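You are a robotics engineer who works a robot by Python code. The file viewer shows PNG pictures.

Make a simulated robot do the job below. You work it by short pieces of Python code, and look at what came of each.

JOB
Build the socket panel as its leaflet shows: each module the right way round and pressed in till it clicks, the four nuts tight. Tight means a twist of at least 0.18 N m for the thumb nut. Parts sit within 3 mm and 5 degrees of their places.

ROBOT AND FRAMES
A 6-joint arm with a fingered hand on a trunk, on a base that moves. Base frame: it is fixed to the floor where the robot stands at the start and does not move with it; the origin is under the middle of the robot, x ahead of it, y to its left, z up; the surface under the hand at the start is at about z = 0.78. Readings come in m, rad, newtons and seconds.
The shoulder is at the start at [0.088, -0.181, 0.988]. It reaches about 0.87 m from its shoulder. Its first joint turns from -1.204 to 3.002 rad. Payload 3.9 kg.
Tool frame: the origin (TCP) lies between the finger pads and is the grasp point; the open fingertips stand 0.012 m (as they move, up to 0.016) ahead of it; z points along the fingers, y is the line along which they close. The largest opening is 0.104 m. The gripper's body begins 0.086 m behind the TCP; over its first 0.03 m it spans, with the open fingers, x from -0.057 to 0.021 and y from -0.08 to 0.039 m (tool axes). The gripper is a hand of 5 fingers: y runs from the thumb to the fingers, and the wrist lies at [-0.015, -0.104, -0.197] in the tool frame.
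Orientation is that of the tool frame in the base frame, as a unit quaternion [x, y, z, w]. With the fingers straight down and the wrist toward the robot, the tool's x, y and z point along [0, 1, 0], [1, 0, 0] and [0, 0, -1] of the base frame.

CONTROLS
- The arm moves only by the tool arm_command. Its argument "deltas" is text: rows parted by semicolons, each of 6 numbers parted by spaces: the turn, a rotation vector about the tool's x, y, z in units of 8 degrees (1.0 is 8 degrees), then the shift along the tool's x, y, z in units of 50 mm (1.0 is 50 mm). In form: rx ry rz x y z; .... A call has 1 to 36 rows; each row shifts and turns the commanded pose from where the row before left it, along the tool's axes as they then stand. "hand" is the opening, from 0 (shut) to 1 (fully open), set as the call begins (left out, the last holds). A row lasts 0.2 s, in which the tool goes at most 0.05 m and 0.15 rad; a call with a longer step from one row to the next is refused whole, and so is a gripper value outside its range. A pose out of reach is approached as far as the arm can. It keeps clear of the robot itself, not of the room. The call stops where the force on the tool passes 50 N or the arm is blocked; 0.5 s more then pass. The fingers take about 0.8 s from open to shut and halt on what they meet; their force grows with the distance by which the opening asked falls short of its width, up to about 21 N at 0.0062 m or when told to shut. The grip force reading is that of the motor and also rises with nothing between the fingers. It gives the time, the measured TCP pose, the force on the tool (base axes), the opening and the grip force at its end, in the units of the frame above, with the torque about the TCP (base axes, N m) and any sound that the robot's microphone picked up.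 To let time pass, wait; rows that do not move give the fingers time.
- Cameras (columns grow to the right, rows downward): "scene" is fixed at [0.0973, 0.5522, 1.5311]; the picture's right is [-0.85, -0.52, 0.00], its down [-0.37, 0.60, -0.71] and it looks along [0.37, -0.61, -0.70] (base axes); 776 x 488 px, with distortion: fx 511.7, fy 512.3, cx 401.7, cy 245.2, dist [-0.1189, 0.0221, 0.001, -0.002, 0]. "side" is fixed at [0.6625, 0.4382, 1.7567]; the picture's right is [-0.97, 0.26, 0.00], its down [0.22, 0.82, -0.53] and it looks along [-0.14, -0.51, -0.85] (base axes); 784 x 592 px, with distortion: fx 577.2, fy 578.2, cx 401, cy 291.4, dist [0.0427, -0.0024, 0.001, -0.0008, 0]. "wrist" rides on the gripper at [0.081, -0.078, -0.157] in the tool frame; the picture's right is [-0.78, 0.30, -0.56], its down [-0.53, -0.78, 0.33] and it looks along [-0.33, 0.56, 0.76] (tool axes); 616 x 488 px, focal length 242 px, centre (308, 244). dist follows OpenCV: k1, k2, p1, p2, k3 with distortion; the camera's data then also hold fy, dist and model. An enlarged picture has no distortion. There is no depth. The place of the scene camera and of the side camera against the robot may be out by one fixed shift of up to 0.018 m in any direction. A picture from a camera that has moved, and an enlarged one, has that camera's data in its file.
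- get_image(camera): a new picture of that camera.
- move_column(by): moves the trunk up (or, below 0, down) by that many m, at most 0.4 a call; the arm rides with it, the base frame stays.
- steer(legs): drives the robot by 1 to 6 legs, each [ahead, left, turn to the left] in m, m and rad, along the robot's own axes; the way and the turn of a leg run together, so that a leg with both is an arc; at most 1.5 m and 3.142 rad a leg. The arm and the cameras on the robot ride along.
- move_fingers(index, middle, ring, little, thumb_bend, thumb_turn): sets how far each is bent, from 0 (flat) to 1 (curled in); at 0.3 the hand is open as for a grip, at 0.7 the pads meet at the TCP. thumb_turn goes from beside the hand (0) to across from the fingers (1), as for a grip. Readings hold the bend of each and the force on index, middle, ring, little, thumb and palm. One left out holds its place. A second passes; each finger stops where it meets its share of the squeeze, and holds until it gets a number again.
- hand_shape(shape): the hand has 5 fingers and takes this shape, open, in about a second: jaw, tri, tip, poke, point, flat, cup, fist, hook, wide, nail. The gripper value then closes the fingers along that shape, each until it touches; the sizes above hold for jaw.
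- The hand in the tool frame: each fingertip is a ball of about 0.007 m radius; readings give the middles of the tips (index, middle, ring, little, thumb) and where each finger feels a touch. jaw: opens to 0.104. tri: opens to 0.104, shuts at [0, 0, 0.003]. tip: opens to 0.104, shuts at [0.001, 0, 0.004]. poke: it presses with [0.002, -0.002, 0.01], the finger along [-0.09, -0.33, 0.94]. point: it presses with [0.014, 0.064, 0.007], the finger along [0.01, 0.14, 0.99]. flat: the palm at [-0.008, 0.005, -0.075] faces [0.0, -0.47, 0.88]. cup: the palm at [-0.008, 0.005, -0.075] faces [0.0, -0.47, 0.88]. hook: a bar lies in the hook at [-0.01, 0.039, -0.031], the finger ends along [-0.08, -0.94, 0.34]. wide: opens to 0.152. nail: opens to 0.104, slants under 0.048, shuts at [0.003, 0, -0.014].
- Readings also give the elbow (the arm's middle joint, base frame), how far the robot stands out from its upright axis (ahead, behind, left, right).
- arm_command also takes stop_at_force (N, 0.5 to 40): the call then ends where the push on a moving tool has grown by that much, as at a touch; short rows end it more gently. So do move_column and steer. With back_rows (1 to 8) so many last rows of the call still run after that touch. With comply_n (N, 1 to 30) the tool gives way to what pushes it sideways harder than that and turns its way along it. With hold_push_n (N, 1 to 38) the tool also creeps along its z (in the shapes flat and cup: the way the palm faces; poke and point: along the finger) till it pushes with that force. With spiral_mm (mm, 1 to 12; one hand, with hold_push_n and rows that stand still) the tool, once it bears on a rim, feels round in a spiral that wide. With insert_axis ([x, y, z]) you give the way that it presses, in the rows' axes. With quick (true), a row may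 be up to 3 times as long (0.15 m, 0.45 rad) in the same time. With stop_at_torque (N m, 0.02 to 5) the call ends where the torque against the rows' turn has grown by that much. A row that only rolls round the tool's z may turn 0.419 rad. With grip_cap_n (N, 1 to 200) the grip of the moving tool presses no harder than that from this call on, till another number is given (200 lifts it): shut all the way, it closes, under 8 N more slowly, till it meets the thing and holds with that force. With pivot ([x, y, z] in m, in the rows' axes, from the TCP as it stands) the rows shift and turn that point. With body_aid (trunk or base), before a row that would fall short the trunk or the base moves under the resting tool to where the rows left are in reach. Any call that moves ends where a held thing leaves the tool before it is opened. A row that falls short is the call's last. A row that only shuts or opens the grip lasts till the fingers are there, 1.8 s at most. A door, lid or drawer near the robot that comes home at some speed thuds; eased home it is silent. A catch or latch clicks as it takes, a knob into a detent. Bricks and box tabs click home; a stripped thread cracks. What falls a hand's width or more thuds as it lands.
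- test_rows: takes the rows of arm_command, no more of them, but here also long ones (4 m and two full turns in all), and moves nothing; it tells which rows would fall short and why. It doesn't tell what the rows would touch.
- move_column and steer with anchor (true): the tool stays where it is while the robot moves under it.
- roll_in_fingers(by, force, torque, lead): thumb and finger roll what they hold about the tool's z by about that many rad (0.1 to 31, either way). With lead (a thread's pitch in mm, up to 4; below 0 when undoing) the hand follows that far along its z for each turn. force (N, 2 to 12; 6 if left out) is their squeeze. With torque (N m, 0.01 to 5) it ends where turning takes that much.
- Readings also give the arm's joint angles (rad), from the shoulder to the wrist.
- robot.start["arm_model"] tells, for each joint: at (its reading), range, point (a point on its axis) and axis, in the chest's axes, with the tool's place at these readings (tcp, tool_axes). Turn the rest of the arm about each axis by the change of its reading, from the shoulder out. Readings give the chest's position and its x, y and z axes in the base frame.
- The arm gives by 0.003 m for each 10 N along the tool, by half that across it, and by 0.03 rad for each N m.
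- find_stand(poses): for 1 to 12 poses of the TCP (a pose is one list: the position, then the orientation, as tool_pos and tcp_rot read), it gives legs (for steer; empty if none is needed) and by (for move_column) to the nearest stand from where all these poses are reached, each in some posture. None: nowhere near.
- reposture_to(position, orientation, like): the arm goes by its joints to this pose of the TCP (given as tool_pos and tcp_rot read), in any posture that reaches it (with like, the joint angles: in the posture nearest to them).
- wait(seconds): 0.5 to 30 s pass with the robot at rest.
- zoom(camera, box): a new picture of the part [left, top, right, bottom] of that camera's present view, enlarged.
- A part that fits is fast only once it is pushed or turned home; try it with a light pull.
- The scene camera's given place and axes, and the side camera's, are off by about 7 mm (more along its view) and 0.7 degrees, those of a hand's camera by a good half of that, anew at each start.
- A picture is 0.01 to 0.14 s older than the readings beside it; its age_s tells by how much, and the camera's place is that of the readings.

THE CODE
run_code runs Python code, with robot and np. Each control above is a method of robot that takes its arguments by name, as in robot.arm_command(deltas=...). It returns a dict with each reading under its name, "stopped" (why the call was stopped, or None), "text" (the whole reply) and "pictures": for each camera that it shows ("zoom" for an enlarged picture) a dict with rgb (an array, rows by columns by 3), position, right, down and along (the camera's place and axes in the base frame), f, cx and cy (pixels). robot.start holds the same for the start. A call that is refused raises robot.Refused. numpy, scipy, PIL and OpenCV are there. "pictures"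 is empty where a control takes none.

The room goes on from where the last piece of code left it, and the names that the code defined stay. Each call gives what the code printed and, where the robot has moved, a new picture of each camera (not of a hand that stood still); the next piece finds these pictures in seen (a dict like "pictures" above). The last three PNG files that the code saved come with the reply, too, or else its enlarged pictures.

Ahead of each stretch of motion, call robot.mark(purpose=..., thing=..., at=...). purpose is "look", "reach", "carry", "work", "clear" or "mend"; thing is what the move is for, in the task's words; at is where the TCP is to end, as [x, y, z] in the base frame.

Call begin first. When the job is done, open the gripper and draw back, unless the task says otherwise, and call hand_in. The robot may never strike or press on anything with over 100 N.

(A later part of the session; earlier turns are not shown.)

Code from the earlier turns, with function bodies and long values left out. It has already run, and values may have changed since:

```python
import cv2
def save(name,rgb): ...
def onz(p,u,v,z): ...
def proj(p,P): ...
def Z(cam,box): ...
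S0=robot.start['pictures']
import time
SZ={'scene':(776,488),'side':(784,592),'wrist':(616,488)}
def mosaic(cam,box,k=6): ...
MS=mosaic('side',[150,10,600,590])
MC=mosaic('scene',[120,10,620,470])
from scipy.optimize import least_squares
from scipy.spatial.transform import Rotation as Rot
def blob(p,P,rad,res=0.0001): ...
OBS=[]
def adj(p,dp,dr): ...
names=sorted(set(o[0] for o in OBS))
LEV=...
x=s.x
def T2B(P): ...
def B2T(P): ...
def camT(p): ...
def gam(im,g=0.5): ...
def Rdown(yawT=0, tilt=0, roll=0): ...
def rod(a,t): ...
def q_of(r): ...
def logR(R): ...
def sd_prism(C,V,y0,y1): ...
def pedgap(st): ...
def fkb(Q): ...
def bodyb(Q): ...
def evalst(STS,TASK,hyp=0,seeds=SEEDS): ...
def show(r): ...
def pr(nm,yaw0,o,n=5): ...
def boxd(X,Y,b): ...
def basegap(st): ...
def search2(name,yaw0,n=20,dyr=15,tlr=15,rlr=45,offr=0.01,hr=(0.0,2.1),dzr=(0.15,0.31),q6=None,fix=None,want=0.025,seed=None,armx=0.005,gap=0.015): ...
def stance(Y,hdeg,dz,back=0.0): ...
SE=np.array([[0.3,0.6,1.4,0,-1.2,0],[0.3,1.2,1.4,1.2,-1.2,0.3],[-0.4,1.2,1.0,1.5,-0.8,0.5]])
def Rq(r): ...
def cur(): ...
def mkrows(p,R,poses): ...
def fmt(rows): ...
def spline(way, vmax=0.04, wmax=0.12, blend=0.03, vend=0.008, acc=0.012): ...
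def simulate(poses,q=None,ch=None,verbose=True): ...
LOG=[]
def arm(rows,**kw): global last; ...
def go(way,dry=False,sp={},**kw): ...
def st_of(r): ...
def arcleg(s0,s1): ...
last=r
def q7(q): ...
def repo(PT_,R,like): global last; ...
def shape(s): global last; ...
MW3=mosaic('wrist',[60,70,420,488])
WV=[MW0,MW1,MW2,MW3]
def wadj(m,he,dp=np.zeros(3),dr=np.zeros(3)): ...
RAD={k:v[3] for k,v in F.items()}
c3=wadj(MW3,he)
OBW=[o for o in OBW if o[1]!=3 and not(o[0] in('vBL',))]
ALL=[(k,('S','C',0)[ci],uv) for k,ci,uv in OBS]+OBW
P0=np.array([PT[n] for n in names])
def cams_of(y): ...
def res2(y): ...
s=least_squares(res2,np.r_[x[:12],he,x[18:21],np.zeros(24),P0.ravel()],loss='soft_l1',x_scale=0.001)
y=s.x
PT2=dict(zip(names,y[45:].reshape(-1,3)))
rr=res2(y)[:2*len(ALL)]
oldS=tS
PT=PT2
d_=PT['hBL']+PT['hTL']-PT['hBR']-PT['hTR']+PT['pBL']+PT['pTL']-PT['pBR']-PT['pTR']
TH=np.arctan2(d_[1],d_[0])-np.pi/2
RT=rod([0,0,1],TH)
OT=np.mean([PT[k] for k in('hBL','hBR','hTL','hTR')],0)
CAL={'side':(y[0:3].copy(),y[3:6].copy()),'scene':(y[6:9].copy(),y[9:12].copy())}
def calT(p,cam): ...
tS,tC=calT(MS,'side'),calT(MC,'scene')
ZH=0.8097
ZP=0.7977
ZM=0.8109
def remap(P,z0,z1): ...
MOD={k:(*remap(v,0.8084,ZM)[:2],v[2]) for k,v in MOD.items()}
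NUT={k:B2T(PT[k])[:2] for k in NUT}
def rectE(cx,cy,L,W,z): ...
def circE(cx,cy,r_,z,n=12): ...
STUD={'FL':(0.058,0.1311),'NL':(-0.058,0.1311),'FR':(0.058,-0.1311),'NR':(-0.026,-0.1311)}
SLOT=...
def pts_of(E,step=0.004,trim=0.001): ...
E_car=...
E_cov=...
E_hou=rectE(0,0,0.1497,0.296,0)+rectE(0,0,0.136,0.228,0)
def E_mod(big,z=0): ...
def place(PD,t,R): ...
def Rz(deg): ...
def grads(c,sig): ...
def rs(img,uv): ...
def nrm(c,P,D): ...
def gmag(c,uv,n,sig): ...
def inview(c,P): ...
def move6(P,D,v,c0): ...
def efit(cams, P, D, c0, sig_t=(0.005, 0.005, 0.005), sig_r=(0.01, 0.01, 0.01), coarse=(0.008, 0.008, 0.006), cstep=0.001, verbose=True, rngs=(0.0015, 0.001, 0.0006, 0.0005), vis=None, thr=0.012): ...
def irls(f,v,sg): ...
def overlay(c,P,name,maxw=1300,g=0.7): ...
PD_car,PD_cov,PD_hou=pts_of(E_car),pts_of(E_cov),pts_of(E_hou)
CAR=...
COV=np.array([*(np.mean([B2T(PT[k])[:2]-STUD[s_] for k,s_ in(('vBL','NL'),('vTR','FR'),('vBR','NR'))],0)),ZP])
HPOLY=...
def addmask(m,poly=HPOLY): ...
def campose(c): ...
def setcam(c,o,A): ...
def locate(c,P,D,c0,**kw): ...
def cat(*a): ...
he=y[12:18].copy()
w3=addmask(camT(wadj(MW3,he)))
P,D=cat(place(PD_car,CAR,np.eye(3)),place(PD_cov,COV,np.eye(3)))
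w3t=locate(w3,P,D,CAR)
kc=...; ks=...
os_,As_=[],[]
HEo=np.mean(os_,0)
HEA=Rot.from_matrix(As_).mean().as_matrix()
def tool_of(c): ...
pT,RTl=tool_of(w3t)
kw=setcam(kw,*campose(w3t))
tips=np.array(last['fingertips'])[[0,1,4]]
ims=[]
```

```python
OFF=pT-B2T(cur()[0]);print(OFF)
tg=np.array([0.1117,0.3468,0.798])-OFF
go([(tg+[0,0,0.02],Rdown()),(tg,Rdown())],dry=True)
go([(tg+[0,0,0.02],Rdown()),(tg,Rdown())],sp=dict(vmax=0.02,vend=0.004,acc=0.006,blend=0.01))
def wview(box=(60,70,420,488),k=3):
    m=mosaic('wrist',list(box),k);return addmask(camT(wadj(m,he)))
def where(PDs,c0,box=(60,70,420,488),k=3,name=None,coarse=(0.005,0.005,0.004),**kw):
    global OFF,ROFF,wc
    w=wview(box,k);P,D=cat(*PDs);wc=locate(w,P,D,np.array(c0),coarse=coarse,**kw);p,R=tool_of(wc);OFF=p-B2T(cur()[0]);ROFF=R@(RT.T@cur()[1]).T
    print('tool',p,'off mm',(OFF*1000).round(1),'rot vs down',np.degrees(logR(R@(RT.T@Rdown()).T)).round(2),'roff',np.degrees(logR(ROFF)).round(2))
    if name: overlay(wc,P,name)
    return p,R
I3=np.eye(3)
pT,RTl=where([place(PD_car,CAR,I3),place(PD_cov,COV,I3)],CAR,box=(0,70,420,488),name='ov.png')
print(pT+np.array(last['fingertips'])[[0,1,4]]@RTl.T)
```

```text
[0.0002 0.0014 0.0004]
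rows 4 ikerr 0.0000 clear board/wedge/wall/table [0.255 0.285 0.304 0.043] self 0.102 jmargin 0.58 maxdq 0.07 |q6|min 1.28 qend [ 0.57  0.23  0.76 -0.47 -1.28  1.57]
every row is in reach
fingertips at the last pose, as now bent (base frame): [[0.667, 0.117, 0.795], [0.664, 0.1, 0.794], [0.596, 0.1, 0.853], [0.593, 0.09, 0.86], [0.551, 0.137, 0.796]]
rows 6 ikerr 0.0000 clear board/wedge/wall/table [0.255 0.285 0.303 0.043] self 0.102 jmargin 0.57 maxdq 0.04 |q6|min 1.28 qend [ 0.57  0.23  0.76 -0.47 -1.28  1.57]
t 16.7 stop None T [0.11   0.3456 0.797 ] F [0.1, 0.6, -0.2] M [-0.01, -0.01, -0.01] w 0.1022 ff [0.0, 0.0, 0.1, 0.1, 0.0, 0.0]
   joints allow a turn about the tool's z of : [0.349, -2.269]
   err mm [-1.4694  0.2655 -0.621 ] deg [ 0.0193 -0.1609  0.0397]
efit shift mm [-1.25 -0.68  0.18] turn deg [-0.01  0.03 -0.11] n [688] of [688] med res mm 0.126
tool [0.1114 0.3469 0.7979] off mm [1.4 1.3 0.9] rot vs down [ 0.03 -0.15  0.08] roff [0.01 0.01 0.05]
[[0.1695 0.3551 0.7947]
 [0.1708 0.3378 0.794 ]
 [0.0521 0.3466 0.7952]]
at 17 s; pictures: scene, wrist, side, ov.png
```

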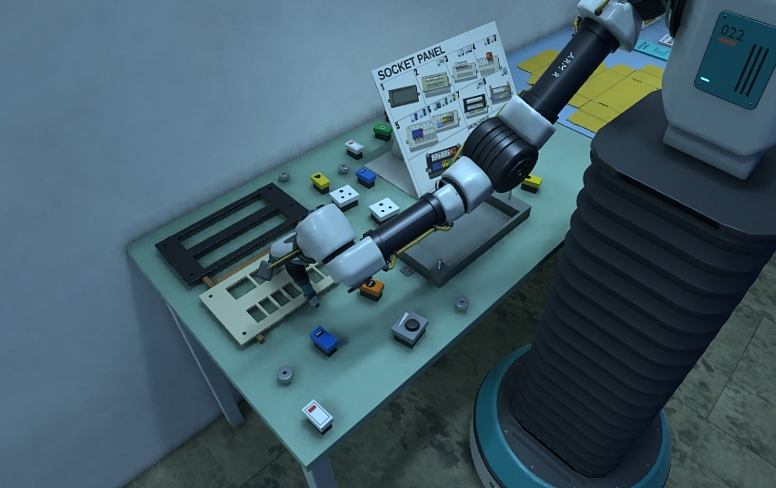

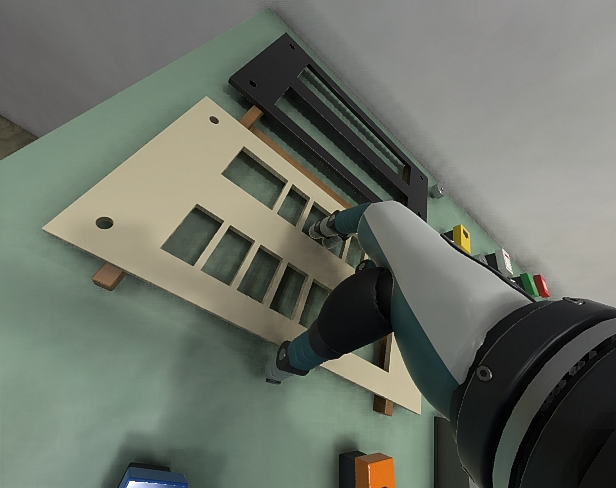

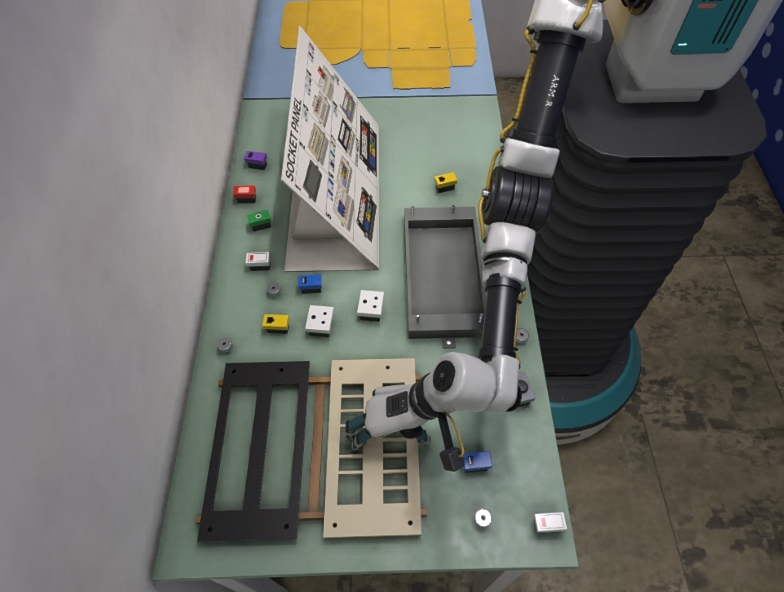

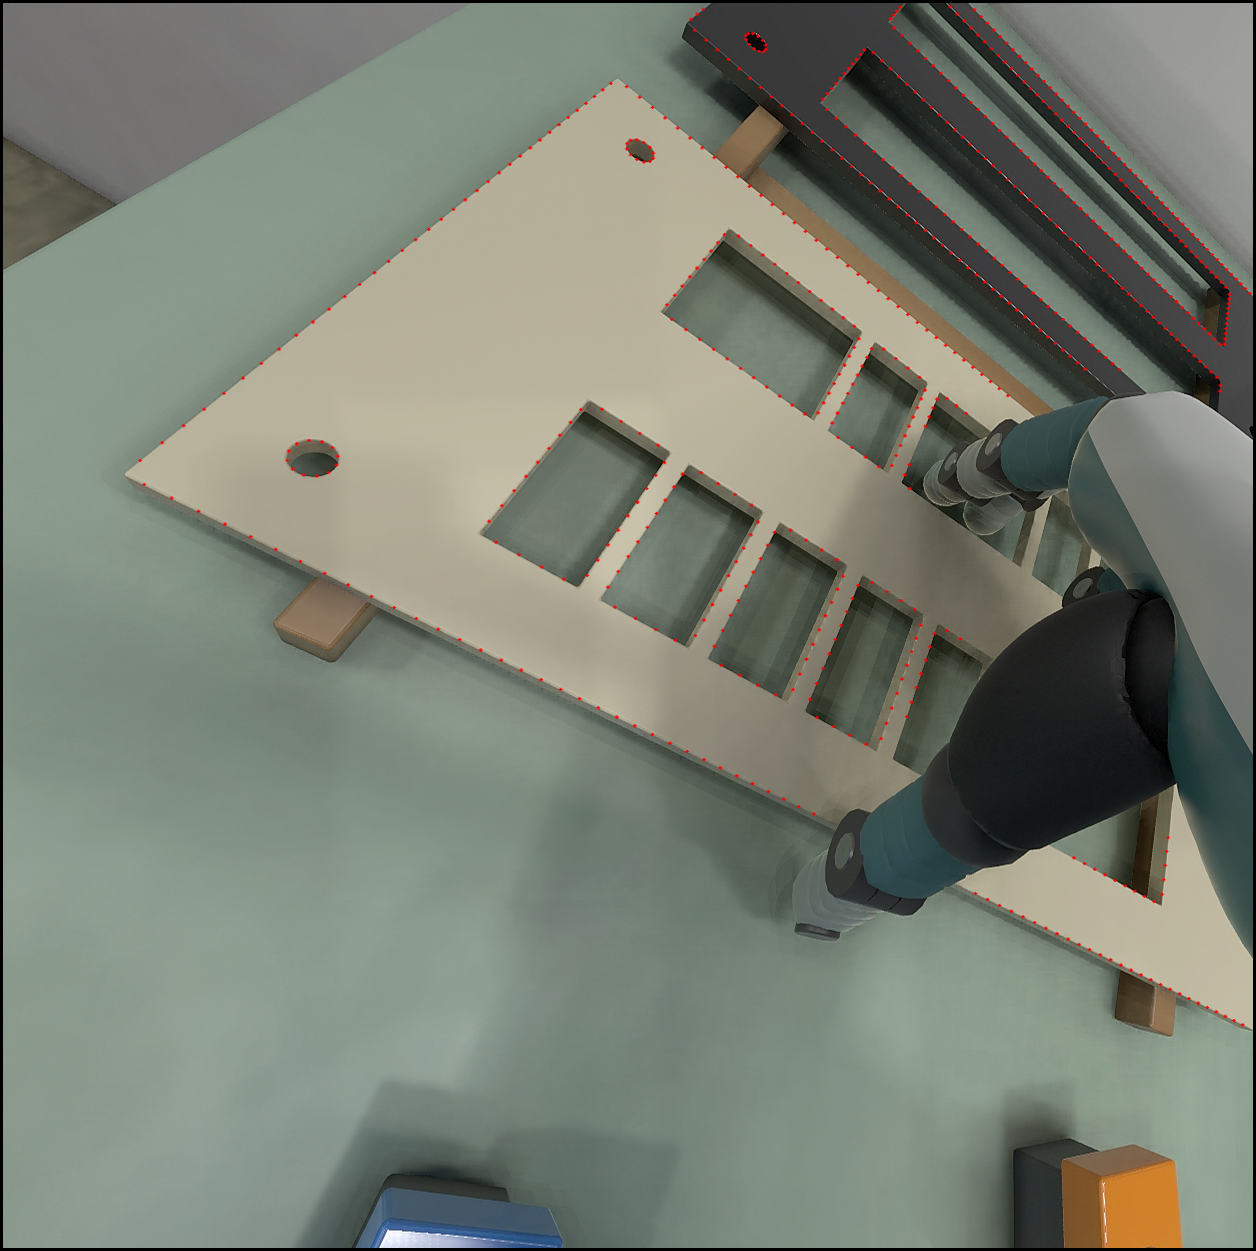

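```python
BEL=(pT.copy(),RTl.copy())   # true tool pose in the table frame
def RD(*a): return RT.T@Rdown(*a)
def go(way,dry=False,sp={},extra=0,**kw):
    global BEL
    poses=spline([(T2B(BEL[0]),RT@BEL[1])]+[(T2B(a),RT@b) for a,b in way],**sp);simulate(poses);rows=mkrows(T2B(BEL[0]),RT@BEL[1],poses)+[np.zeros(6)]*extra
    if dry:
        print(len(rows),robot.test_rows(deltas=fmt(rows[:36]))['text'].split('\nfingertips')[0][:400]);return
    assert len(rows)<=36,len(rows)
    r=arm(rows,**kw);p1,R1=cur()
    print('   read-bel mm',((B2T(p1)+OFF-way[-1][0])*1000).round(1),'deg',np.degrees(logR(RT.T@R1@way[-1][1].T)).round(2))
    BEL=(np.array(way[-1][0],float),way[-1][1]) if r['stopped'] is None else (B2T(p1)+OFF,RT.T@R1)
    return r
def arm(rows,**kw):
    global last
    r=robot.arm_command(deltas=fmt(rows),**kw);last=r;LOG.append(r);show(r)
    for k in r:
        if k not in robot.start and k!='pictures' and not k.startswith('joints allow'): print('  ',k,':',r[k])
    return r
def grip(h,n=1,**kw):
    r=arm([np.zeros(6)]*n,hand=h,**kw);print('   tips',np.array(r['fingertips'])[[0,1,4]].tolist(),'gripF',r['finger_force']);return r
SLOW=dict(vmax=0.02,vend=0.004,acc=0.006,blend=0.01)
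grip(0.0)
robot.mark(purpose='carry',thing='carrier plate',at=list(map(float,T2B((-0.029,0.0005,0.816)))))
go([(BEL[0]+[0,0,0.02],BEL[1])],sp=SLOW,extra=2);print(last['text'])
```

```text
t 17.9 stop None T [0.1102 0.3455 0.7967] F [0.7, -0.5, 0.2] M [-0.02, 0.0, 0.04] w 0.0845 ff [8.8, 7.1, 0.0, 0.0, 16.0, 0.0]
   mean force : [0.03, 0.03, -0.17]
   touch : [[0.0092, 0.0467, 0.0021], [-0.0092, 0.0455, 0.0033], None, None, [-0.0004, -0.046, 0.0]]
   tips [[0.0084, 0.0493, 0.0045], [-0.0099, 0.0501, 0.0041], [0.0001, -0.0514, 0.0026]] gripF 20.8
rows 3 ikerr 0.0000 clear board/wedge/wall/table [0.259 0.29  0.308 0.052] self 0.102 jmargin 0.63 maxdq 0.03 |q6|min 1.31 qend [ 0.56  0.24  0.85 -0.45 -1.35  1.53]
t 19.1 stop None T [0.1113 0.3448 0.8183] F [0.5, -0.4, -1.3] M [0.01, 0.05, -0.01] w 0.0837 ff [12.3, 10.0, 0.1, 0.0, 22.4, 0.0]
   mean force : [0.07, 0.26, -1.28]
   touch : [[0.0091, 0.0457, 0.0015], [-0.0095, 0.0454, 0.0032], None, None, [0.0002, -0.0452, 0.0006]]
   read-bel mm [ 1.3 -0.8  1.3] deg [-0.01 -0.01 -0.05]
time_s: 19.1
tool_pos: [0.6097, 0.1217, 0.8183]
tcp_rot: [0.786, 0.618, 0.001, 0.001]
wrist_force: [0.5, -0.4, -1.3]
mean force: [0.07, 0.26, -1.28]
torque: [0.01, 0.05, -0.01]
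width: 0.0837
finger_force: 20.8
shape: tri
bend: [0.37, 0.37, 1.0, 1.0, 0.41, 0.98]
finger forces: [12.3, 10.0, 0.1, 0.0, 22.4, 0.0]
fingertips: [[0.0084, 0.0493, 0.0045], [-0.0099, 0.0501, 0.0041], [-0.0247, -0.0044, -0.0652], [-0.0359, -0.0065, -0.0697], [-0.0003, -0.0502, 0.0024]]
touch: [[0.0091, 0.0457, 0.0015], [-0.0095, 0.0454, 0.0032], -, -, [0.0002, -0.0452, 0.0006]]
joint angles: [0.536, 0.234, 0.0, 0.895, -0.452, -1.37, 1.525]
elbow: [0.3335, -0.1245, 1.046]
joints allow a turn about the tool's z of: [0.524, -2.443]
trunk travel left (down, up): [-0.414, 0.044]
robot x, y, heading: [0.0316, -0.2584, 1.32]
stands out: [0.535, 0.318, 0.284, 0.538]
chest position: [0.0295, -0.2825, 1.3106]
chest axes: [[0.2471, 0.969, -0.0074], [-0.969, 0.2472, 0.003], [0.0047, 0.0064, 1.0]]
at 19 s; pictures: scene, wrist, side
```

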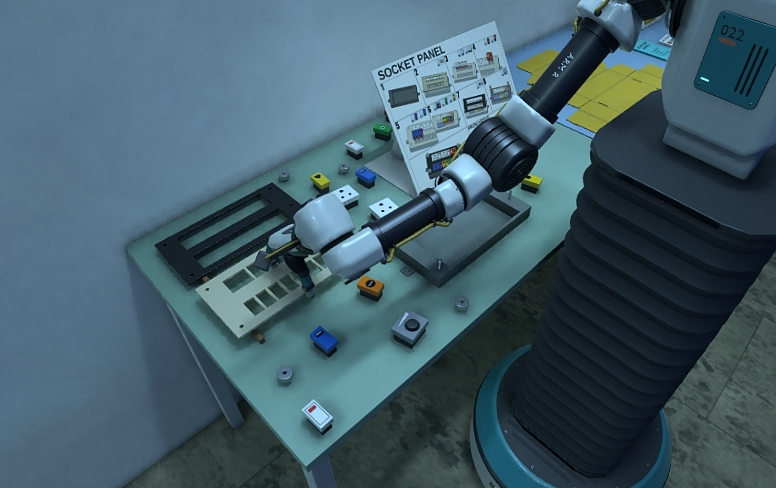

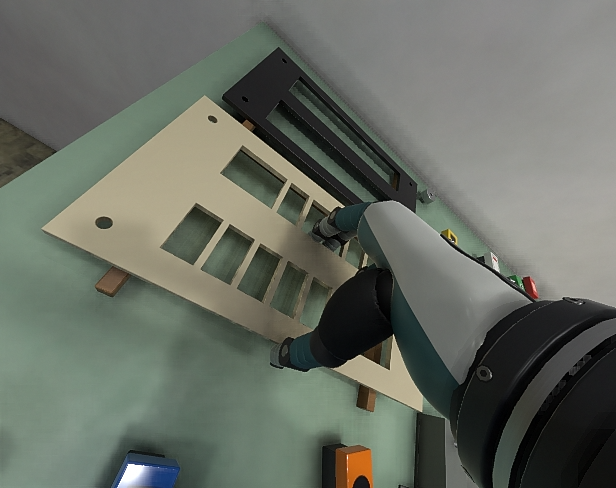

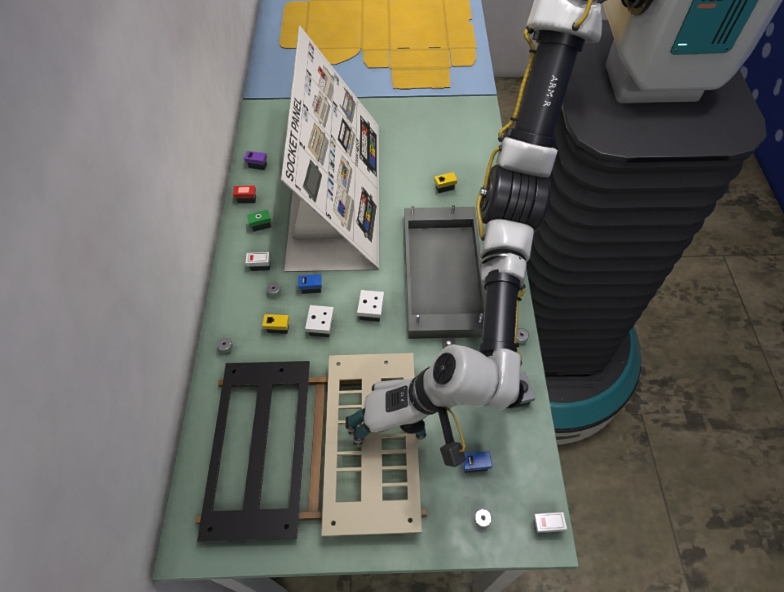

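```python
def held(PD,tool_t,tool_R,w=None,box=(0,70,420,488),k=3,name=None,coarse=(0.002,0.002,0.002),**kw):
    # pose of the held part in the tool frame, from the wrist camera alone
    w=wview(box,k) if w is None else w
    c=setcam(w,HEo,HEA);P,D=place(PD,tool_t,tool_R);v=efit([c],P,D,tool_t,coarse=coarse,**kw)
    t,R=tool_t+v[:3],Rot.from_rotvec(v[3:]).as_matrix()@tool_R
    if name: overlay(c,place(PD,t,R)[0],name)
    return t,R
gt,gR=RTl.T@(CAR-pT),RTl.T
gt,gR=held(PD_car,gt,gR,sig_r=(.05,.05,.05),rngs=(0.003,0.002,0.001,0.0006,0.0005));print(gt,np.degrees(logR(RD()@gR)))
def tool_for(t,R=I3): Rt=R@gR.T;return np.array(t,float)-Rt@gt,Rt
way=[(BEL[0]+[-0.005,0,0.04],BEL[1]),tool_for((0.03,0.2,0.862)),tool_for((0,0,0.862)),tool_for((0,0,0.845))]
go(way,dry=True)
go(way,sp=dict(vmax=0.03,vend=0.005,acc=0.008,blend=0.03))
```

```text
efit shift mm [ 0.81  1.1  -0.61] turn deg [-0.2  -0.48 -0.44] n [361] of [361] med res mm 0.056
[ 0.0002  0.0305 -0.0003] [-0.5042 -0.0515  0.359 ]
rows 14 ikerr 0.0000 clear board/wedge/wall/table [0.146 0.166 0.31  0.078] self 0.018 jmargin 0.24 maxdq 0.20 |q6|min 1.40 qend [-0.62 -0.04  2.23 -0.68 -1.57  1.53]
14 would fall short: row 9, 10, 11, 12, 13, 14 (row 9: the arm would meet the robot's body; short by 0.004 m and 0.0 rad; no clear posture reaches the last pose from here; it does with the base 0.071 m ahead and 0.071 to the left; it does with the tool turned by [0.07, 0.262, 0.0] rad about the base axes; with body_aid the robot looks for a place from which the rows are in reach)
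rows 18 ikerr 0.0000 clear board/wedge/wall/table [0.146 0.166 0.309 0.076] self 0.018 jmargin 0.24 maxdq 0.17 |q6|min 1.39 qend [-0.62 -0.04  2.23 -0.68 -1.57  1.53]
t 22.7 stop None T [-0.0165  0.1069  0.8631] F [0.2, -0.5, -1.7] M [0.01, 0.06, -0.04] w 0.0836 ff [12.0, 10.2, 0.0, 0.0, 22.0, 0.0]
   touch : [[0.0091, 0.0457, 0.0041], [-0.0094, 0.0459, 0.004], None, None, [0.0003, -0.0461, 0.0004]]
   out of reach, approached as far as the arm can : row 12 (row 12: the arm would meet the robot's body; short by 0.013 m and 0.0 rad)
   read-bel mm [ 15.4 108.2  19.3] deg [ 0.23 -0.05 -0.17]
at 23 s; pictures: scene, wrist, side, 229_zoom.png, 230_zoom.png, 231_zoom.png
```

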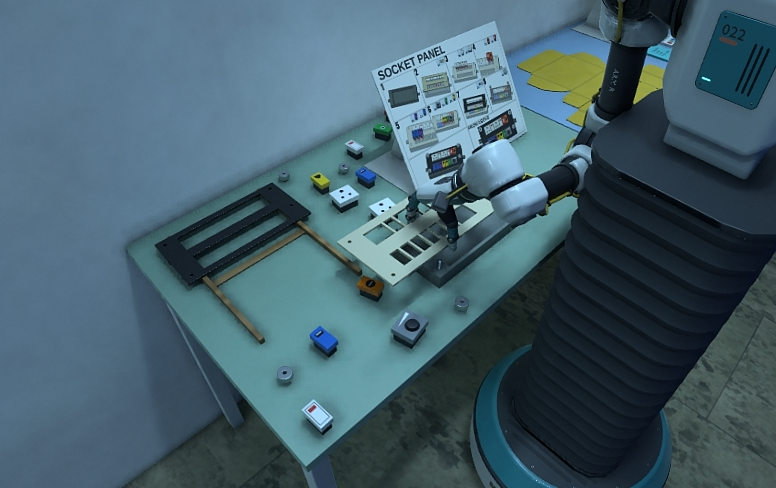

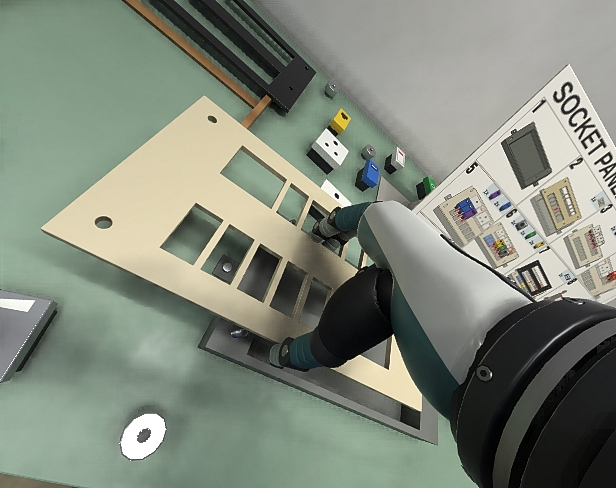

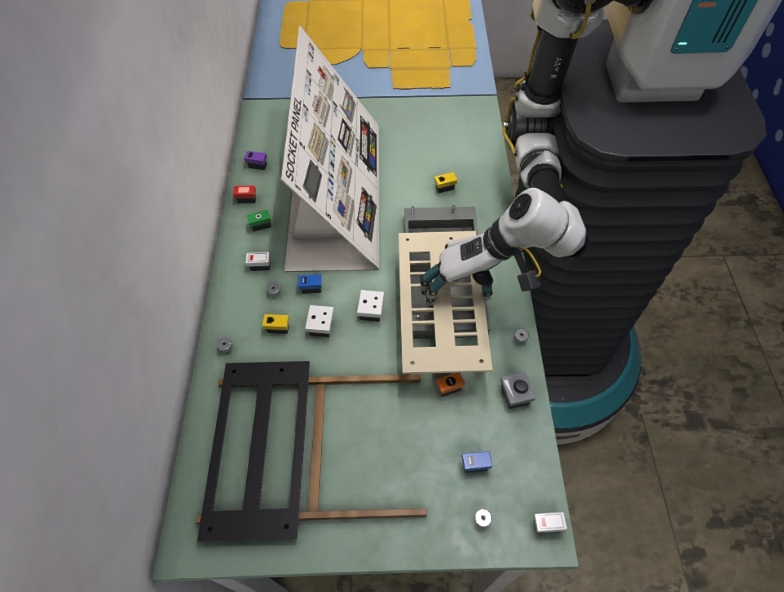

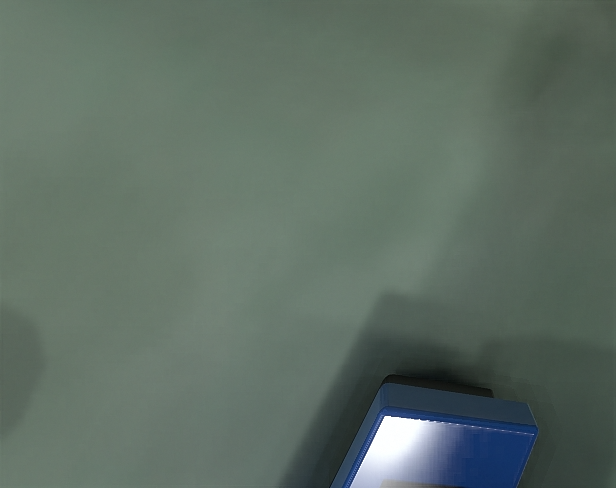

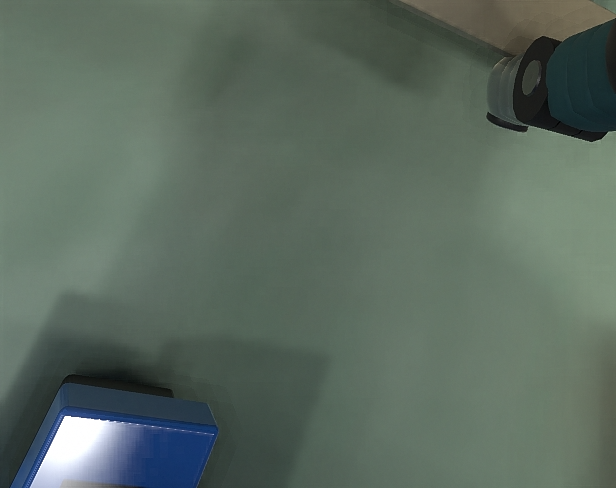

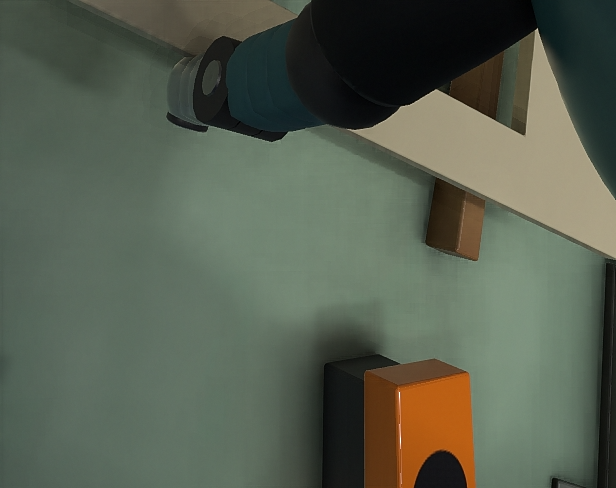

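```python
BEL=(B2T(cur()[0])+OFF,RT.T@cur()[1])
def pedd(L,Rr):
    b=np.abs(L[...,:2]-[-0.005,0])-[0.185-0.06,0.158-0.06];a=np.linalg.norm(np.maximum(b,0),axis=-1)+np.minimum(b.max(-1),0)-0.06;c=L[...,2]+0.222
    return np.hypot(np.maximum(a,0),np.maximum(c,0))+np.minimum(np.maximum(a,c),0)-Rr
def selfb(L,Rr,parts=False):
    L=L[:,4:];b=np.abs(L-[0,0,-0.06])-[0.09,0.1,0.15]
    d1=np.linalg.norm(np.maximum(b,0),axis=2)+np.minimum(b.max(2),0)-Rr[4:]
    d2=np.linalg.norm(L-[0.04,0,0.27],axis=2)-0.11-Rr[4:]
    d=np.minimum(np.minimum(d1,d2),pedd(L,Rr[4:]))
    return d if parts else d.min(1)
def selfd(C,Rr,ch): return selfb(((C-ch[0])@ch[1])[None],Rr,True)[0]
print('now',selfb(*bodyb(q_of(last)[None])))
for P in[(-0.03,0.2),(-0.06,0.2),(-0.09,0.2),(-0.03,0.14),(0,0.05),(0.02,0.0),(0.036,0),(0.036,-0.09),(0.01,-0.05),(0.036,0.08),(-0.036,0.16),(-0.13,0.3)]:
    poses=spline([cur(),(T2B((max(P[0],0.036),BEL[0][1],0.86)),Rdown()),(T2B((max(P[0],0.036),P[1],0.83)),Rdown()),(T2B((*P,0.825)),Rdown())]);Q,_=simulate(poses,verbose=False)
    d=selfb(*bodyb(Q),True);print(P,d.min().round(3),d.min(0).argmin()+4,robot.test_rows(deltas=fmt(mkrows(*cur(),poses)))['text'][:95].split('\n')[0])
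```

```text
now [-0.0602]
(-0.03, 0.2) -0.074 8 would fall short: row 8 (row 8: the arm would meet the robot's body; short by 0.004 m and 0.0 r
(-0.06, 0.2) -0.103 8 would fall short: row 7, 8, 9 (row 7: the arm would meet the robot's body; short by 0.006 m and
(-0.09, 0.2) -0.132 8 would fall short: row 7, 8, 9, 10 (row 7: the arm would meet the robot's body; short by 0.014 m
(-0.03, 0.14) -0.075 8 would fall short: row 6, 7 (row 6: the arm would meet the robot's body; short by 0.003 m and 0.
(0, 0.05) -0.036 8 every row is in reach
(0.02, 0.0) -0.032 8 every row is in reach
(0.036, 0) -0.034 8 every row is in reach
(0.036, -0.09) -0.033 8 every row is in reach
(0.01, -0.05) -0.034 8 every row is in reach
(0.036, 0.08) -0.034 8 every row is in reach
(-0.036, 0.16) -0.081 8 would fall short: row 7, 8 (row 7: the arm would meet the robot's body; short by 0.01 m and 0.0
(-0.13, 0.3) -0.079 5 would fall short: row 11, 12, 13 (row 11: the arm would meet the robot's body; short by 0.006 m
at 23 s; pictures: scene, wrist, side
```

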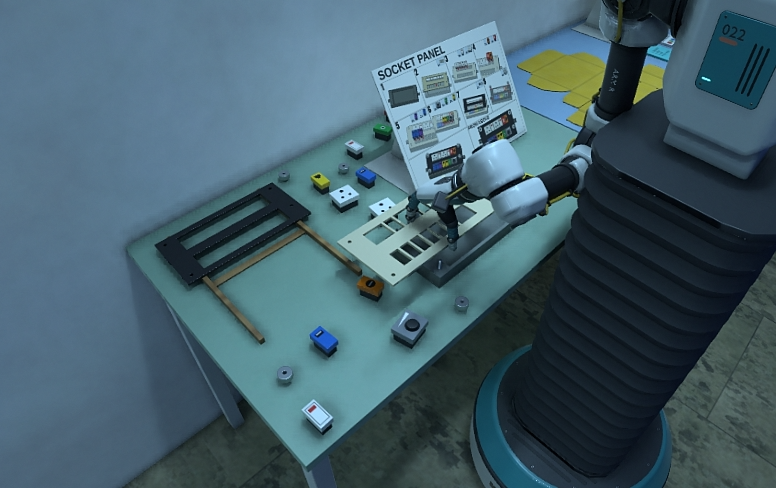

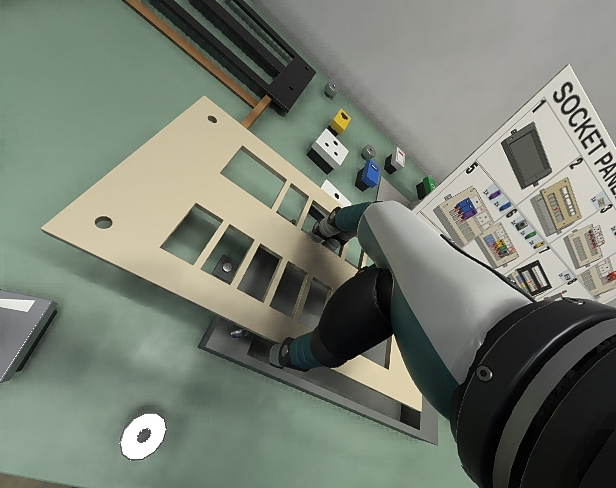

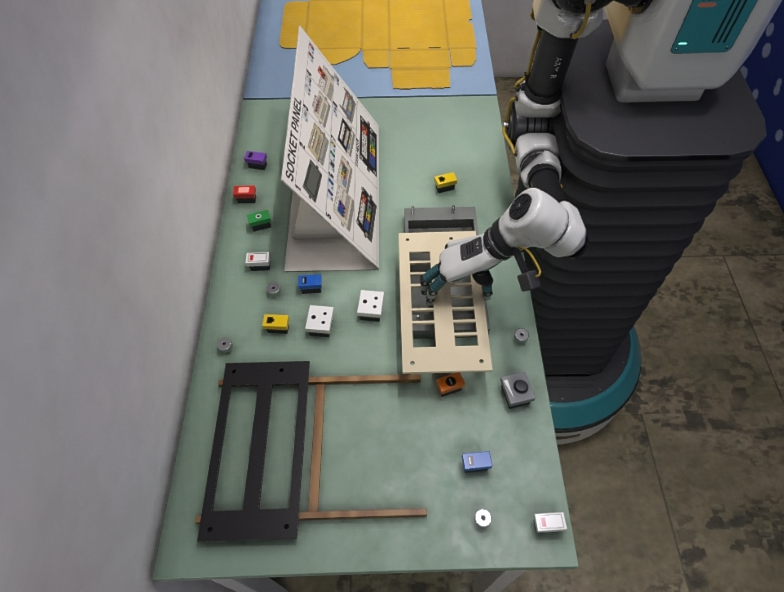

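```python
_pedd=pedd
def pedd(L,Rr): return _pedd(L,Rr)+0.045
VB=np.array([(0.126,0.784),(0.132,0.782),(0.287,1.044),(0.280,1.048)]);VS=np.array([(0.135,0.782),(0.313,0.782),(0.277,1.027)]);VZ=np.array([(-0.16,0.70),(0.47,0.70),(0.47,0.814),(-0.16,0.814)])
def envd(CT,Rr):
    return np.stack([sd_prism(CT,VB,-0.436,-0.008)-Rr,sd_prism(CT,VS,-0.353,-0.092)-Rr,0.467-CT[:,0]-Rr,sd_prism(CT,VZ,-1.5,0.543)-Rr])
TASK={}
for k in('sockA','sockB','sw1','orange','blue2','yel1','yel2','dim'): TASK[k]=((MOD[k][0],MOD[k][1],0.81),Rdown(MOD[k][2]))
TASK['blue1']=((*MOD['blue1'][:2],0.81),Rdown(MOD['blue1'][2],0,-20))
TASK['sw2']=((*MOD['sw2'][:2],0.81),Rdown(MOD['sw2'][2],0,-40))
TASK['cover']=((0.331,0.346,0.8),Rdown())
for k,v in dict(hFL=(.036,.08),hFR=(.036,-.09),hNL=(-.036,.09),hNR=(-.036,-.08)).items(): TASK[k]=((*v,0.83),Rdown())
TASK['hC']=((-0.03,0,0.84),Rdown())
STS=[stance(Y,h,dz,b) for Y in np.arange(-0.3,0.36,0.03) for h in(30,45,60,75,82,90,100) for dz in(0.25,0.3) for b in(0,0.03,0.06,0.09)]
t0=time.time();EV=evalst(STS,TASK,seeds=SE[:2]);print(time.time()-t0)
OK={k:(v[1]&(v[2]>0.008)&(v[3]>0.0)&(v[4]>0.1)&(v[0][...,4]<0)).any(1) for k,v in EV.items()}
sc=sum(v.astype(int) for v in OK.values())
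for i in np.argsort(-sc)[:14]: print(np.round(STS[i],2),sc[i],[k for k in OK if not OK[k][i]])
for need in(['hC','hFL','sockA','sockB','sw1'],['hC','hFL','sockA','sockB','sw2'],['hNL','hNR','dim','yel1'],['hNL','blue1','blue2'],['hNL','hNR','yel2'],['cover','hC']):
    m=np.all([OK[k] for k in need],0);print('--',need,m.sum())
    for i in [i for i in np.argsort(-sc) if m[i]][:4]: print(np.round(STS[i],2),sc[i],[k for k in OK if not OK[k][i]])
```

```text
7.215940952301025
[-0.42 -0.06  1.43  0.3 ] 11 ['yel2', 'dim', 'cover', 'hFR', 'hNR']
[-0.38 -0.27  1.75  0.3 ] 11 ['sw1', 'blue2', 'yel2', 'sw2', 'cover']
[-0.42 -0.12  1.43  0.25] 11 ['yel2', 'dim', 'cover', 'hFR', 'hNR']
[-0.42 -0.15  1.43  0.3 ] 11 ['sw1', 'yel2', 'dim', 'sw2', 'cover']
[-0.43 -0.09  1.31  0.25] 11 ['yel2', 'dim', 'cover', 'hFR', 'hNR']
[-0.38 -0.21  1.75  0.3 ] 11 ['sw1', 'yel2', 'dim', 'cover', 'hFR']
[-0.38 -0.18  1.75  0.3 ] 11 ['sw1', 'yel2', 'dim', 'cover', 'hFR']
[-0.38 -0.18  1.57  0.3 ] 11 ['sw1', 'yel2', 'dim', 'cover', 'hNL']
[-0.41 -0.21  1.75  0.3 ] 11 ['sw1', 'yel2', 'sw2', 'cover', 'hFR']
[-0.38 -0.09  1.57  0.3 ] 11 ['yel2', 'dim', 'cover', 'hFR', 'hNR']
[-0.38 -0.24  1.57  0.25] 11 ['sw1', 'yel2', 'dim', 'cover', 'hNL']
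[-0.41 -0.09  1.57  0.3 ] 11 ['yel2', 'dim', 'cover', 'hFR', 'hNR']
[-0.38 -0.27  1.75  0.25] 10 ['sw1', 'yel2', 'cover', 'hFR', 'hNL', 'hC']
[-0.41 -0.27  1.57  0.3 ] 10 ['sw1', 'blue2', 'yel1', 'yel2', 'sw2', 'cover']
-- ['hC', 'hFL', 'sockA', 'sockB', 'sw1'] 16
[-0.42 -0.06  1.43  0.3 ] 11 ['yel2', 'dim', 'cover', 'hFR', 'hNR']
[-0.42 -0.12  1.43  0.25] 11 ['yel2', 'dim', 'cover', 'hFR', 'hNR']
[-0.43 -0.09  1.31  0.25] 11 ['yel2', 'dim', 'cover', 'hFR', 'hNR']
[-0.38 -0.09  1.57  0.3 ] 11 ['yel2', 'dim', 'cover', 'hFR', 'hNR']
-- ['hC', 'hFL', 'sockA', 'sockB', 'sw2'] 42
[-0.42 -0.06  1.43  0.3 ] 11 ['yel2', 'dim', 'cover', 'hFR', 'hNR']
[-0.42 -0.12  1.43  0.25] 11 ['yel2', 'dim', 'cover', 'hFR', 'hNR']
[-0.43 -0.09  1.31  0.25] 11 ['yel2', 'dim', 'cover', 'hFR', 'hNR']
[-0.38 -0.21  1.75  0.3 ] 11 ['sw1', 'yel2', 'dim', 'cover', 'hFR']
-- ['hNL', 'hNR', 'dim', 'yel1'] 7
[-0.38 -0.27  1.75  0.3 ] 11 ['sw1', 'blue2', 'yel2', 'sw2', 'cover']
[-0.41 -0.21  1.75  0.3 ] 11 ['sw1', 'yel2', 'sw2', 'cover', 'hFR']
[-0.41 -0.24  1.57  0.25] 10 ['sw1', 'blue2', 'yel2', 'sw2', 'cover', 'hFR']
[-0.44 -0.24  1.57  0.25] 10 ['sw1', 'blue2', 'yel2', 'sw2', 'cover', 'hFR']
-- ['hNL', 'blue1', 'blue2'] 64
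[-0.42 -0.06  1.43  0.3 ] 11 ['yel2', 'dim', 'cover', 'hFR', 'hNR']
[-0.42 -0.12  1.43  0.25] 11 ['yel2', 'dim', 'cover', 'hFR', 'hNR']
[-0.42 -0.15  1.43  0.3 ] 11 ['sw1', 'yel2', 'dim', 'sw2', 'cover']
[-0.43 -0.09  1.31  0.25] 11 ['yel2', 'dim', 'cover', 'hFR', 'hNR']
-- ['hNL', 'hNR', 'yel2'] 1
[-0.45 -0.3   1.43  0.3 ] 9 ['sockA', 'sw1', 'blue2', 'yel1', 'blue1', 'sw2', 'cover']
-- ['cover', 'hC'] 1
[-0.36 -0.03  1.43  0.3 ] 8 ['sw1', 'orange', 'blue2', 'yel2', 'dim', 'hFR', 'hNL', 'hNR']
at 23 s; pictures: none, as the robot has not moved
```

```python
def best_stance(TK,STS,seeds=SE[:2],n=6):
    EV=evalst(STS,TK,seeds=seeds)
    S_={k:np.where(v[1]&(v[0][...,4]<-0.2),np.minimum(np.minimum(v[2]*2,v[3]+0.005),(v[4]-0.05)*0.15),-1).max(1) for k,v in EV.items()};m=np.min(list(S_.values()),0)
    for i in np.argsort(-m)[:n]: print(np.round(STS[i],3),m[i].round(3),{k:float(S_[k][i].round(3)) for k in S_})
    return STS[int(np.argmax(m))]
TK={k:TASK[k] for k in('hC','sockA','sockB','sw1','sw2','orange','hFL')};TK['s2']=((0.036,-0.039,0.83),Rdown());TK['s2u']=((0.036,-0.039,0.87),Rdown())
STS=[(X,Y,np.radians(h),0.299) for X in np.arange(-0.46,-0.37,0.01) for Y in np.arange(-0.18,0.05,0.015) for h in(65,70,75,80,85,90,95)]
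STS=[s for s in STS if pedgap(s).min()>0.025]
SB=best_stance(TK,STS)
```

```text
[-0.37  -0.09   1.484  0.299] -0.007 {'hC': 0.006, 'sockA': 0.095, 'sockB': 0.066, 'sw1': 0.006, 'sw2': 0.037, 'orange': 0.01, 'hFL': 0.052, 's2': 0.011, 's2u': -0.007}
[-0.38  -0.075  1.396  0.299] -0.009 {'hC': 0.008, 'sockA': 0.095, 'sockB': 0.066, 'sw1': 0.006, 'sw2': 0.052, 'orange': -0.009, 'hFL': 0.055, 's2': 0.016, 's2u': -0.003}
[-0.4   -0.06   1.309  0.299] -0.016 {'hC': 0.028, 'sockA': 0.1, 'sockB': 0.066, 'sw1': 0.006, 'sw2': 0.073, 'orange': -0.016, 'hFL': 0.059, 's2': 0.02, 's2u': -0.008}
[-0.37  -0.075  1.396  0.299] -0.019 {'hC': -0.008, 'sockA': 0.092, 'sockB': 0.066, 'sw1': -0.004, 'sw2': 0.045, 'orange': -0.019, 'hFL': 0.054, 's2': 0.018, 's2u': 0.004}
[-0.39  -0.06   1.309  0.299] -0.026 {'hC': 0.009, 'sockA': 0.097, 'sockB': 0.066, 'sw1': 0.004, 'sw2': 0.069, 'orange': -0.026, 'hFL': 0.058, 's2': 0.023, 's2u': 0.003}
[-0.41  -0.045  1.222  0.299] -0.032 {'hC': 0.03, 'sockA': 0.104, 'sockB': 0.066, 'sw1': -0.002, 'sw2': 0.044, 'orange': -0.032, 'hFL': 0.063, 's2': 0.029, 's2u': 0.002}
at 23 s; pictures: none, as the robot has not moved
```

```python
STS=[(X,Y,np.radians(h),0.299) for X in np.arange(-0.46,-0.36,0.01) for Y in np.arange(-0.24,0.1,0.015) for h in(65,70,75,80,85,90,95)]
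STS=[s for s in STS if pedgap(s).min()>0.025]
SB=best_stance({k:TK[k] for k in('hC','sockA','sockB','sw2','hFL','s2','s2u')},STS,n=4)
SB1=best_stance({'sw1':TK['sw1'],'orange':TK['orange'],'s1':((0.036,0.039,0.83),Rdown()),'s1u':((0.036,0.039,0.87),Rdown())},STS,n=4)
```

```text
[-0.37  -0.225  1.658  0.299] 0.021 {'hC': 0.027, 'sockA': 0.089, 'sockB': 0.057, 'sw2': 0.04, 'hFL': 0.035, 's2': 0.043, 's2u': 0.021}
[-0.39  -0.18   1.571  0.299] 0.018 {'hC': 0.034, 'sockA': 0.094, 'sockB': 0.064, 'sw2': 0.032, 'hFL': 0.043, 's2': 0.041, 's2u': 0.018}
[-0.37  -0.21   1.658  0.299] 0.018 {'hC': 0.026, 'sockA': 0.09, 'sockB': 0.058, 'sw2': 0.052, 'hFL': 0.036, 's2': 0.04, 's2u': 0.018}
[-0.38  -0.21   1.658  0.299] 0.018 {'hC': 0.037, 'sockA': 0.093, 'sockB': 0.062, 'sw2': 0.038, 'hFL': 0.037, 's2': 0.041, 's2u': 0.018}
[-0.43  -0.06   1.396  0.299] 0.021 {'sw1': 0.022, 'orange': 0.046, 's1': 0.047, 's1u': 0.021}
[-0.42  -0.06   1.396  0.299] 0.02 {'sw1': 0.02, 'orange': 0.036, 's1': 0.046, 's1u': 0.024}
[-0.4   -0.075  1.484  0.299] 0.019 {'sw1': 0.026, 'orange': 0.045, 's1': 0.042, 's1u': 0.019}
[-0.39  -0.105  1.571  0.299] 0.019 {'sw1': 0.02, 'orange': 0.061, 's1': 0.041, 's1u': 0.019}
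at 23 s; pictures: none, as the robot has not moved
```

```python
def go(way,dry=False,sp={},extra=0,test=True,**kw):
    global BEL
    poses=spline([(T2B(BEL[0]),RT@BEL[1])]+[(T2B(a),RT@b) for a,b in way],**sp);Q,e=simulate(poses);rows=mkrows(T2B(BEL[0]),RT@BEL[1],poses)+[np.zeros(6)]*extra
    assert len(rows)<=36,len(rows)
    if dry or test:
        tx=robot.test_rows(deltas=fmt(rows))['text'].split('\nfingertips')[0][:400]
        if dry: print(len(rows),tx);return
        assert tx.startswith('every row'),tx
    assert e[:3].min()>0.002,'model says collision'
    r=arm(rows,**kw);p1,R1=cur();err=B2T(p1)+OFF-way[-1][0]
    print('   read-bel mm',(err*1000).round(1),'deg',np.degrees(logR(RT.T@R1@way[-1][1].T)).round(2))
    BEL=(np.array(way[-1][0],float),way[-1][1]) if r['stopped'] is None and np.linalg.norm(err)<0.006 else (B2T(p1)+OFF,RT.T@R1)
    return r
def drive(st,**kw):
    global last,BEL
    assert pedgap(st).min()>0.012 and basegap(st).min()>0.01
    r=robot.steer(legs=[arcleg(st_of(last),st)],**kw);last=r;show(r);print('stance',st_of(r));BEL=(B2T(cur()[0])+OFF,RT.T@cur()[1]);return r
SB=(-0.39,-0.18,np.pi/2,0.299);SB1=(-0.39,-0.105,np.pi/2,0.299)
drive(SB)
go([tool_for((0,0.01,0.86)),tool_for((0,0,0.846))],sp=dict(vmax=0.03,vend=0.004,acc=0.008,blend=0.02))
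def fixview(cam,P,half=0.03,k=6):
    c0_=calT(S0[cam],cam);uv=proj(c0_,np.atleast_2d(P));m=half*c0_['f']/np.mean((np.atleast_2d(P)-c0_['position'])@c0_['along'])
    W,H=SZ[cam];b=[*(uv.min(0)-m),*(uv.max(0)+m)];w,h=W/k,H/k
    if b[2]-b[0]<w: cx_=(b[0]+b[2])/2;b[0],b[2]=cx_-w/2,cx_+w/2-1
    if b[3]-b[1]<h: cy_=(b[1]+b[3])/2;b[1],b[3]=cy_-h/2,cy_+h/2-1
    return calT(mosaic(cam,b,k),cam)
box_=np.array([[a,b,0.84] for a in(-0.075,0.075) for b in(-0.15,0.15)])
vs,vc=fixview('side',box_,0.01),fixview('scene',box_,0.01)
t=np.array([0,0,0.846]);P,D=place(PD_car,t,I3);v=efit([vs,vc],P,D,t,coarse=(0.005,0.005,0.003));Pm,_=move6(P,D,v,t);overlay(vs,Pm,'a.png');overlay(vc,Pm,'b.png')
```

```text
t 24.2 stop None T [-0.0503  0.092   0.8628] F [0.4, -0.7, -1.2] M [0.01, 0.05, 0.0] w 0.0849 ff [11.4, 9.4, 0.1, 0.0, 21.0, 0.0]
stance [-0.3868 -0.1769  1.5659  0.298 ]
rows 7 ikerr 0.0000 clear board/wedge/wall/table [0.144 0.165 0.448 0.089] self -0.005 jmargin 0.25 maxdq 0.08 |q6|min 1.66 qend [-0.58  0.14  2.21 -0.53 -1.66  1.62]
t 25.9 stop None T [-0.0322 -0.      0.8439] F [0.6, -0.5, -1.4] M [0.02, 0.03, 0.05] w 0.0849 ff [11.5, 9.4, 0.1, 0.0, 21.0, 0.0]
   touch : [[0.0087, 0.045, 0.0024], [-0.0094, 0.0455, 0.0041], None, None, [0.0009, -0.0459, -0.0003]]
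   read-bel mm [-0.4  1.3 -0.9] deg [0.14 0.02 0.08]
efit shift mm [-2.17  0.93 -1.92] turn deg [-1.44  0.7   0.11] n [571, 567] of [646, 646] med res mm 0.078
at 26 s; pictures: scene, wrist, side, a.png, b.png
```

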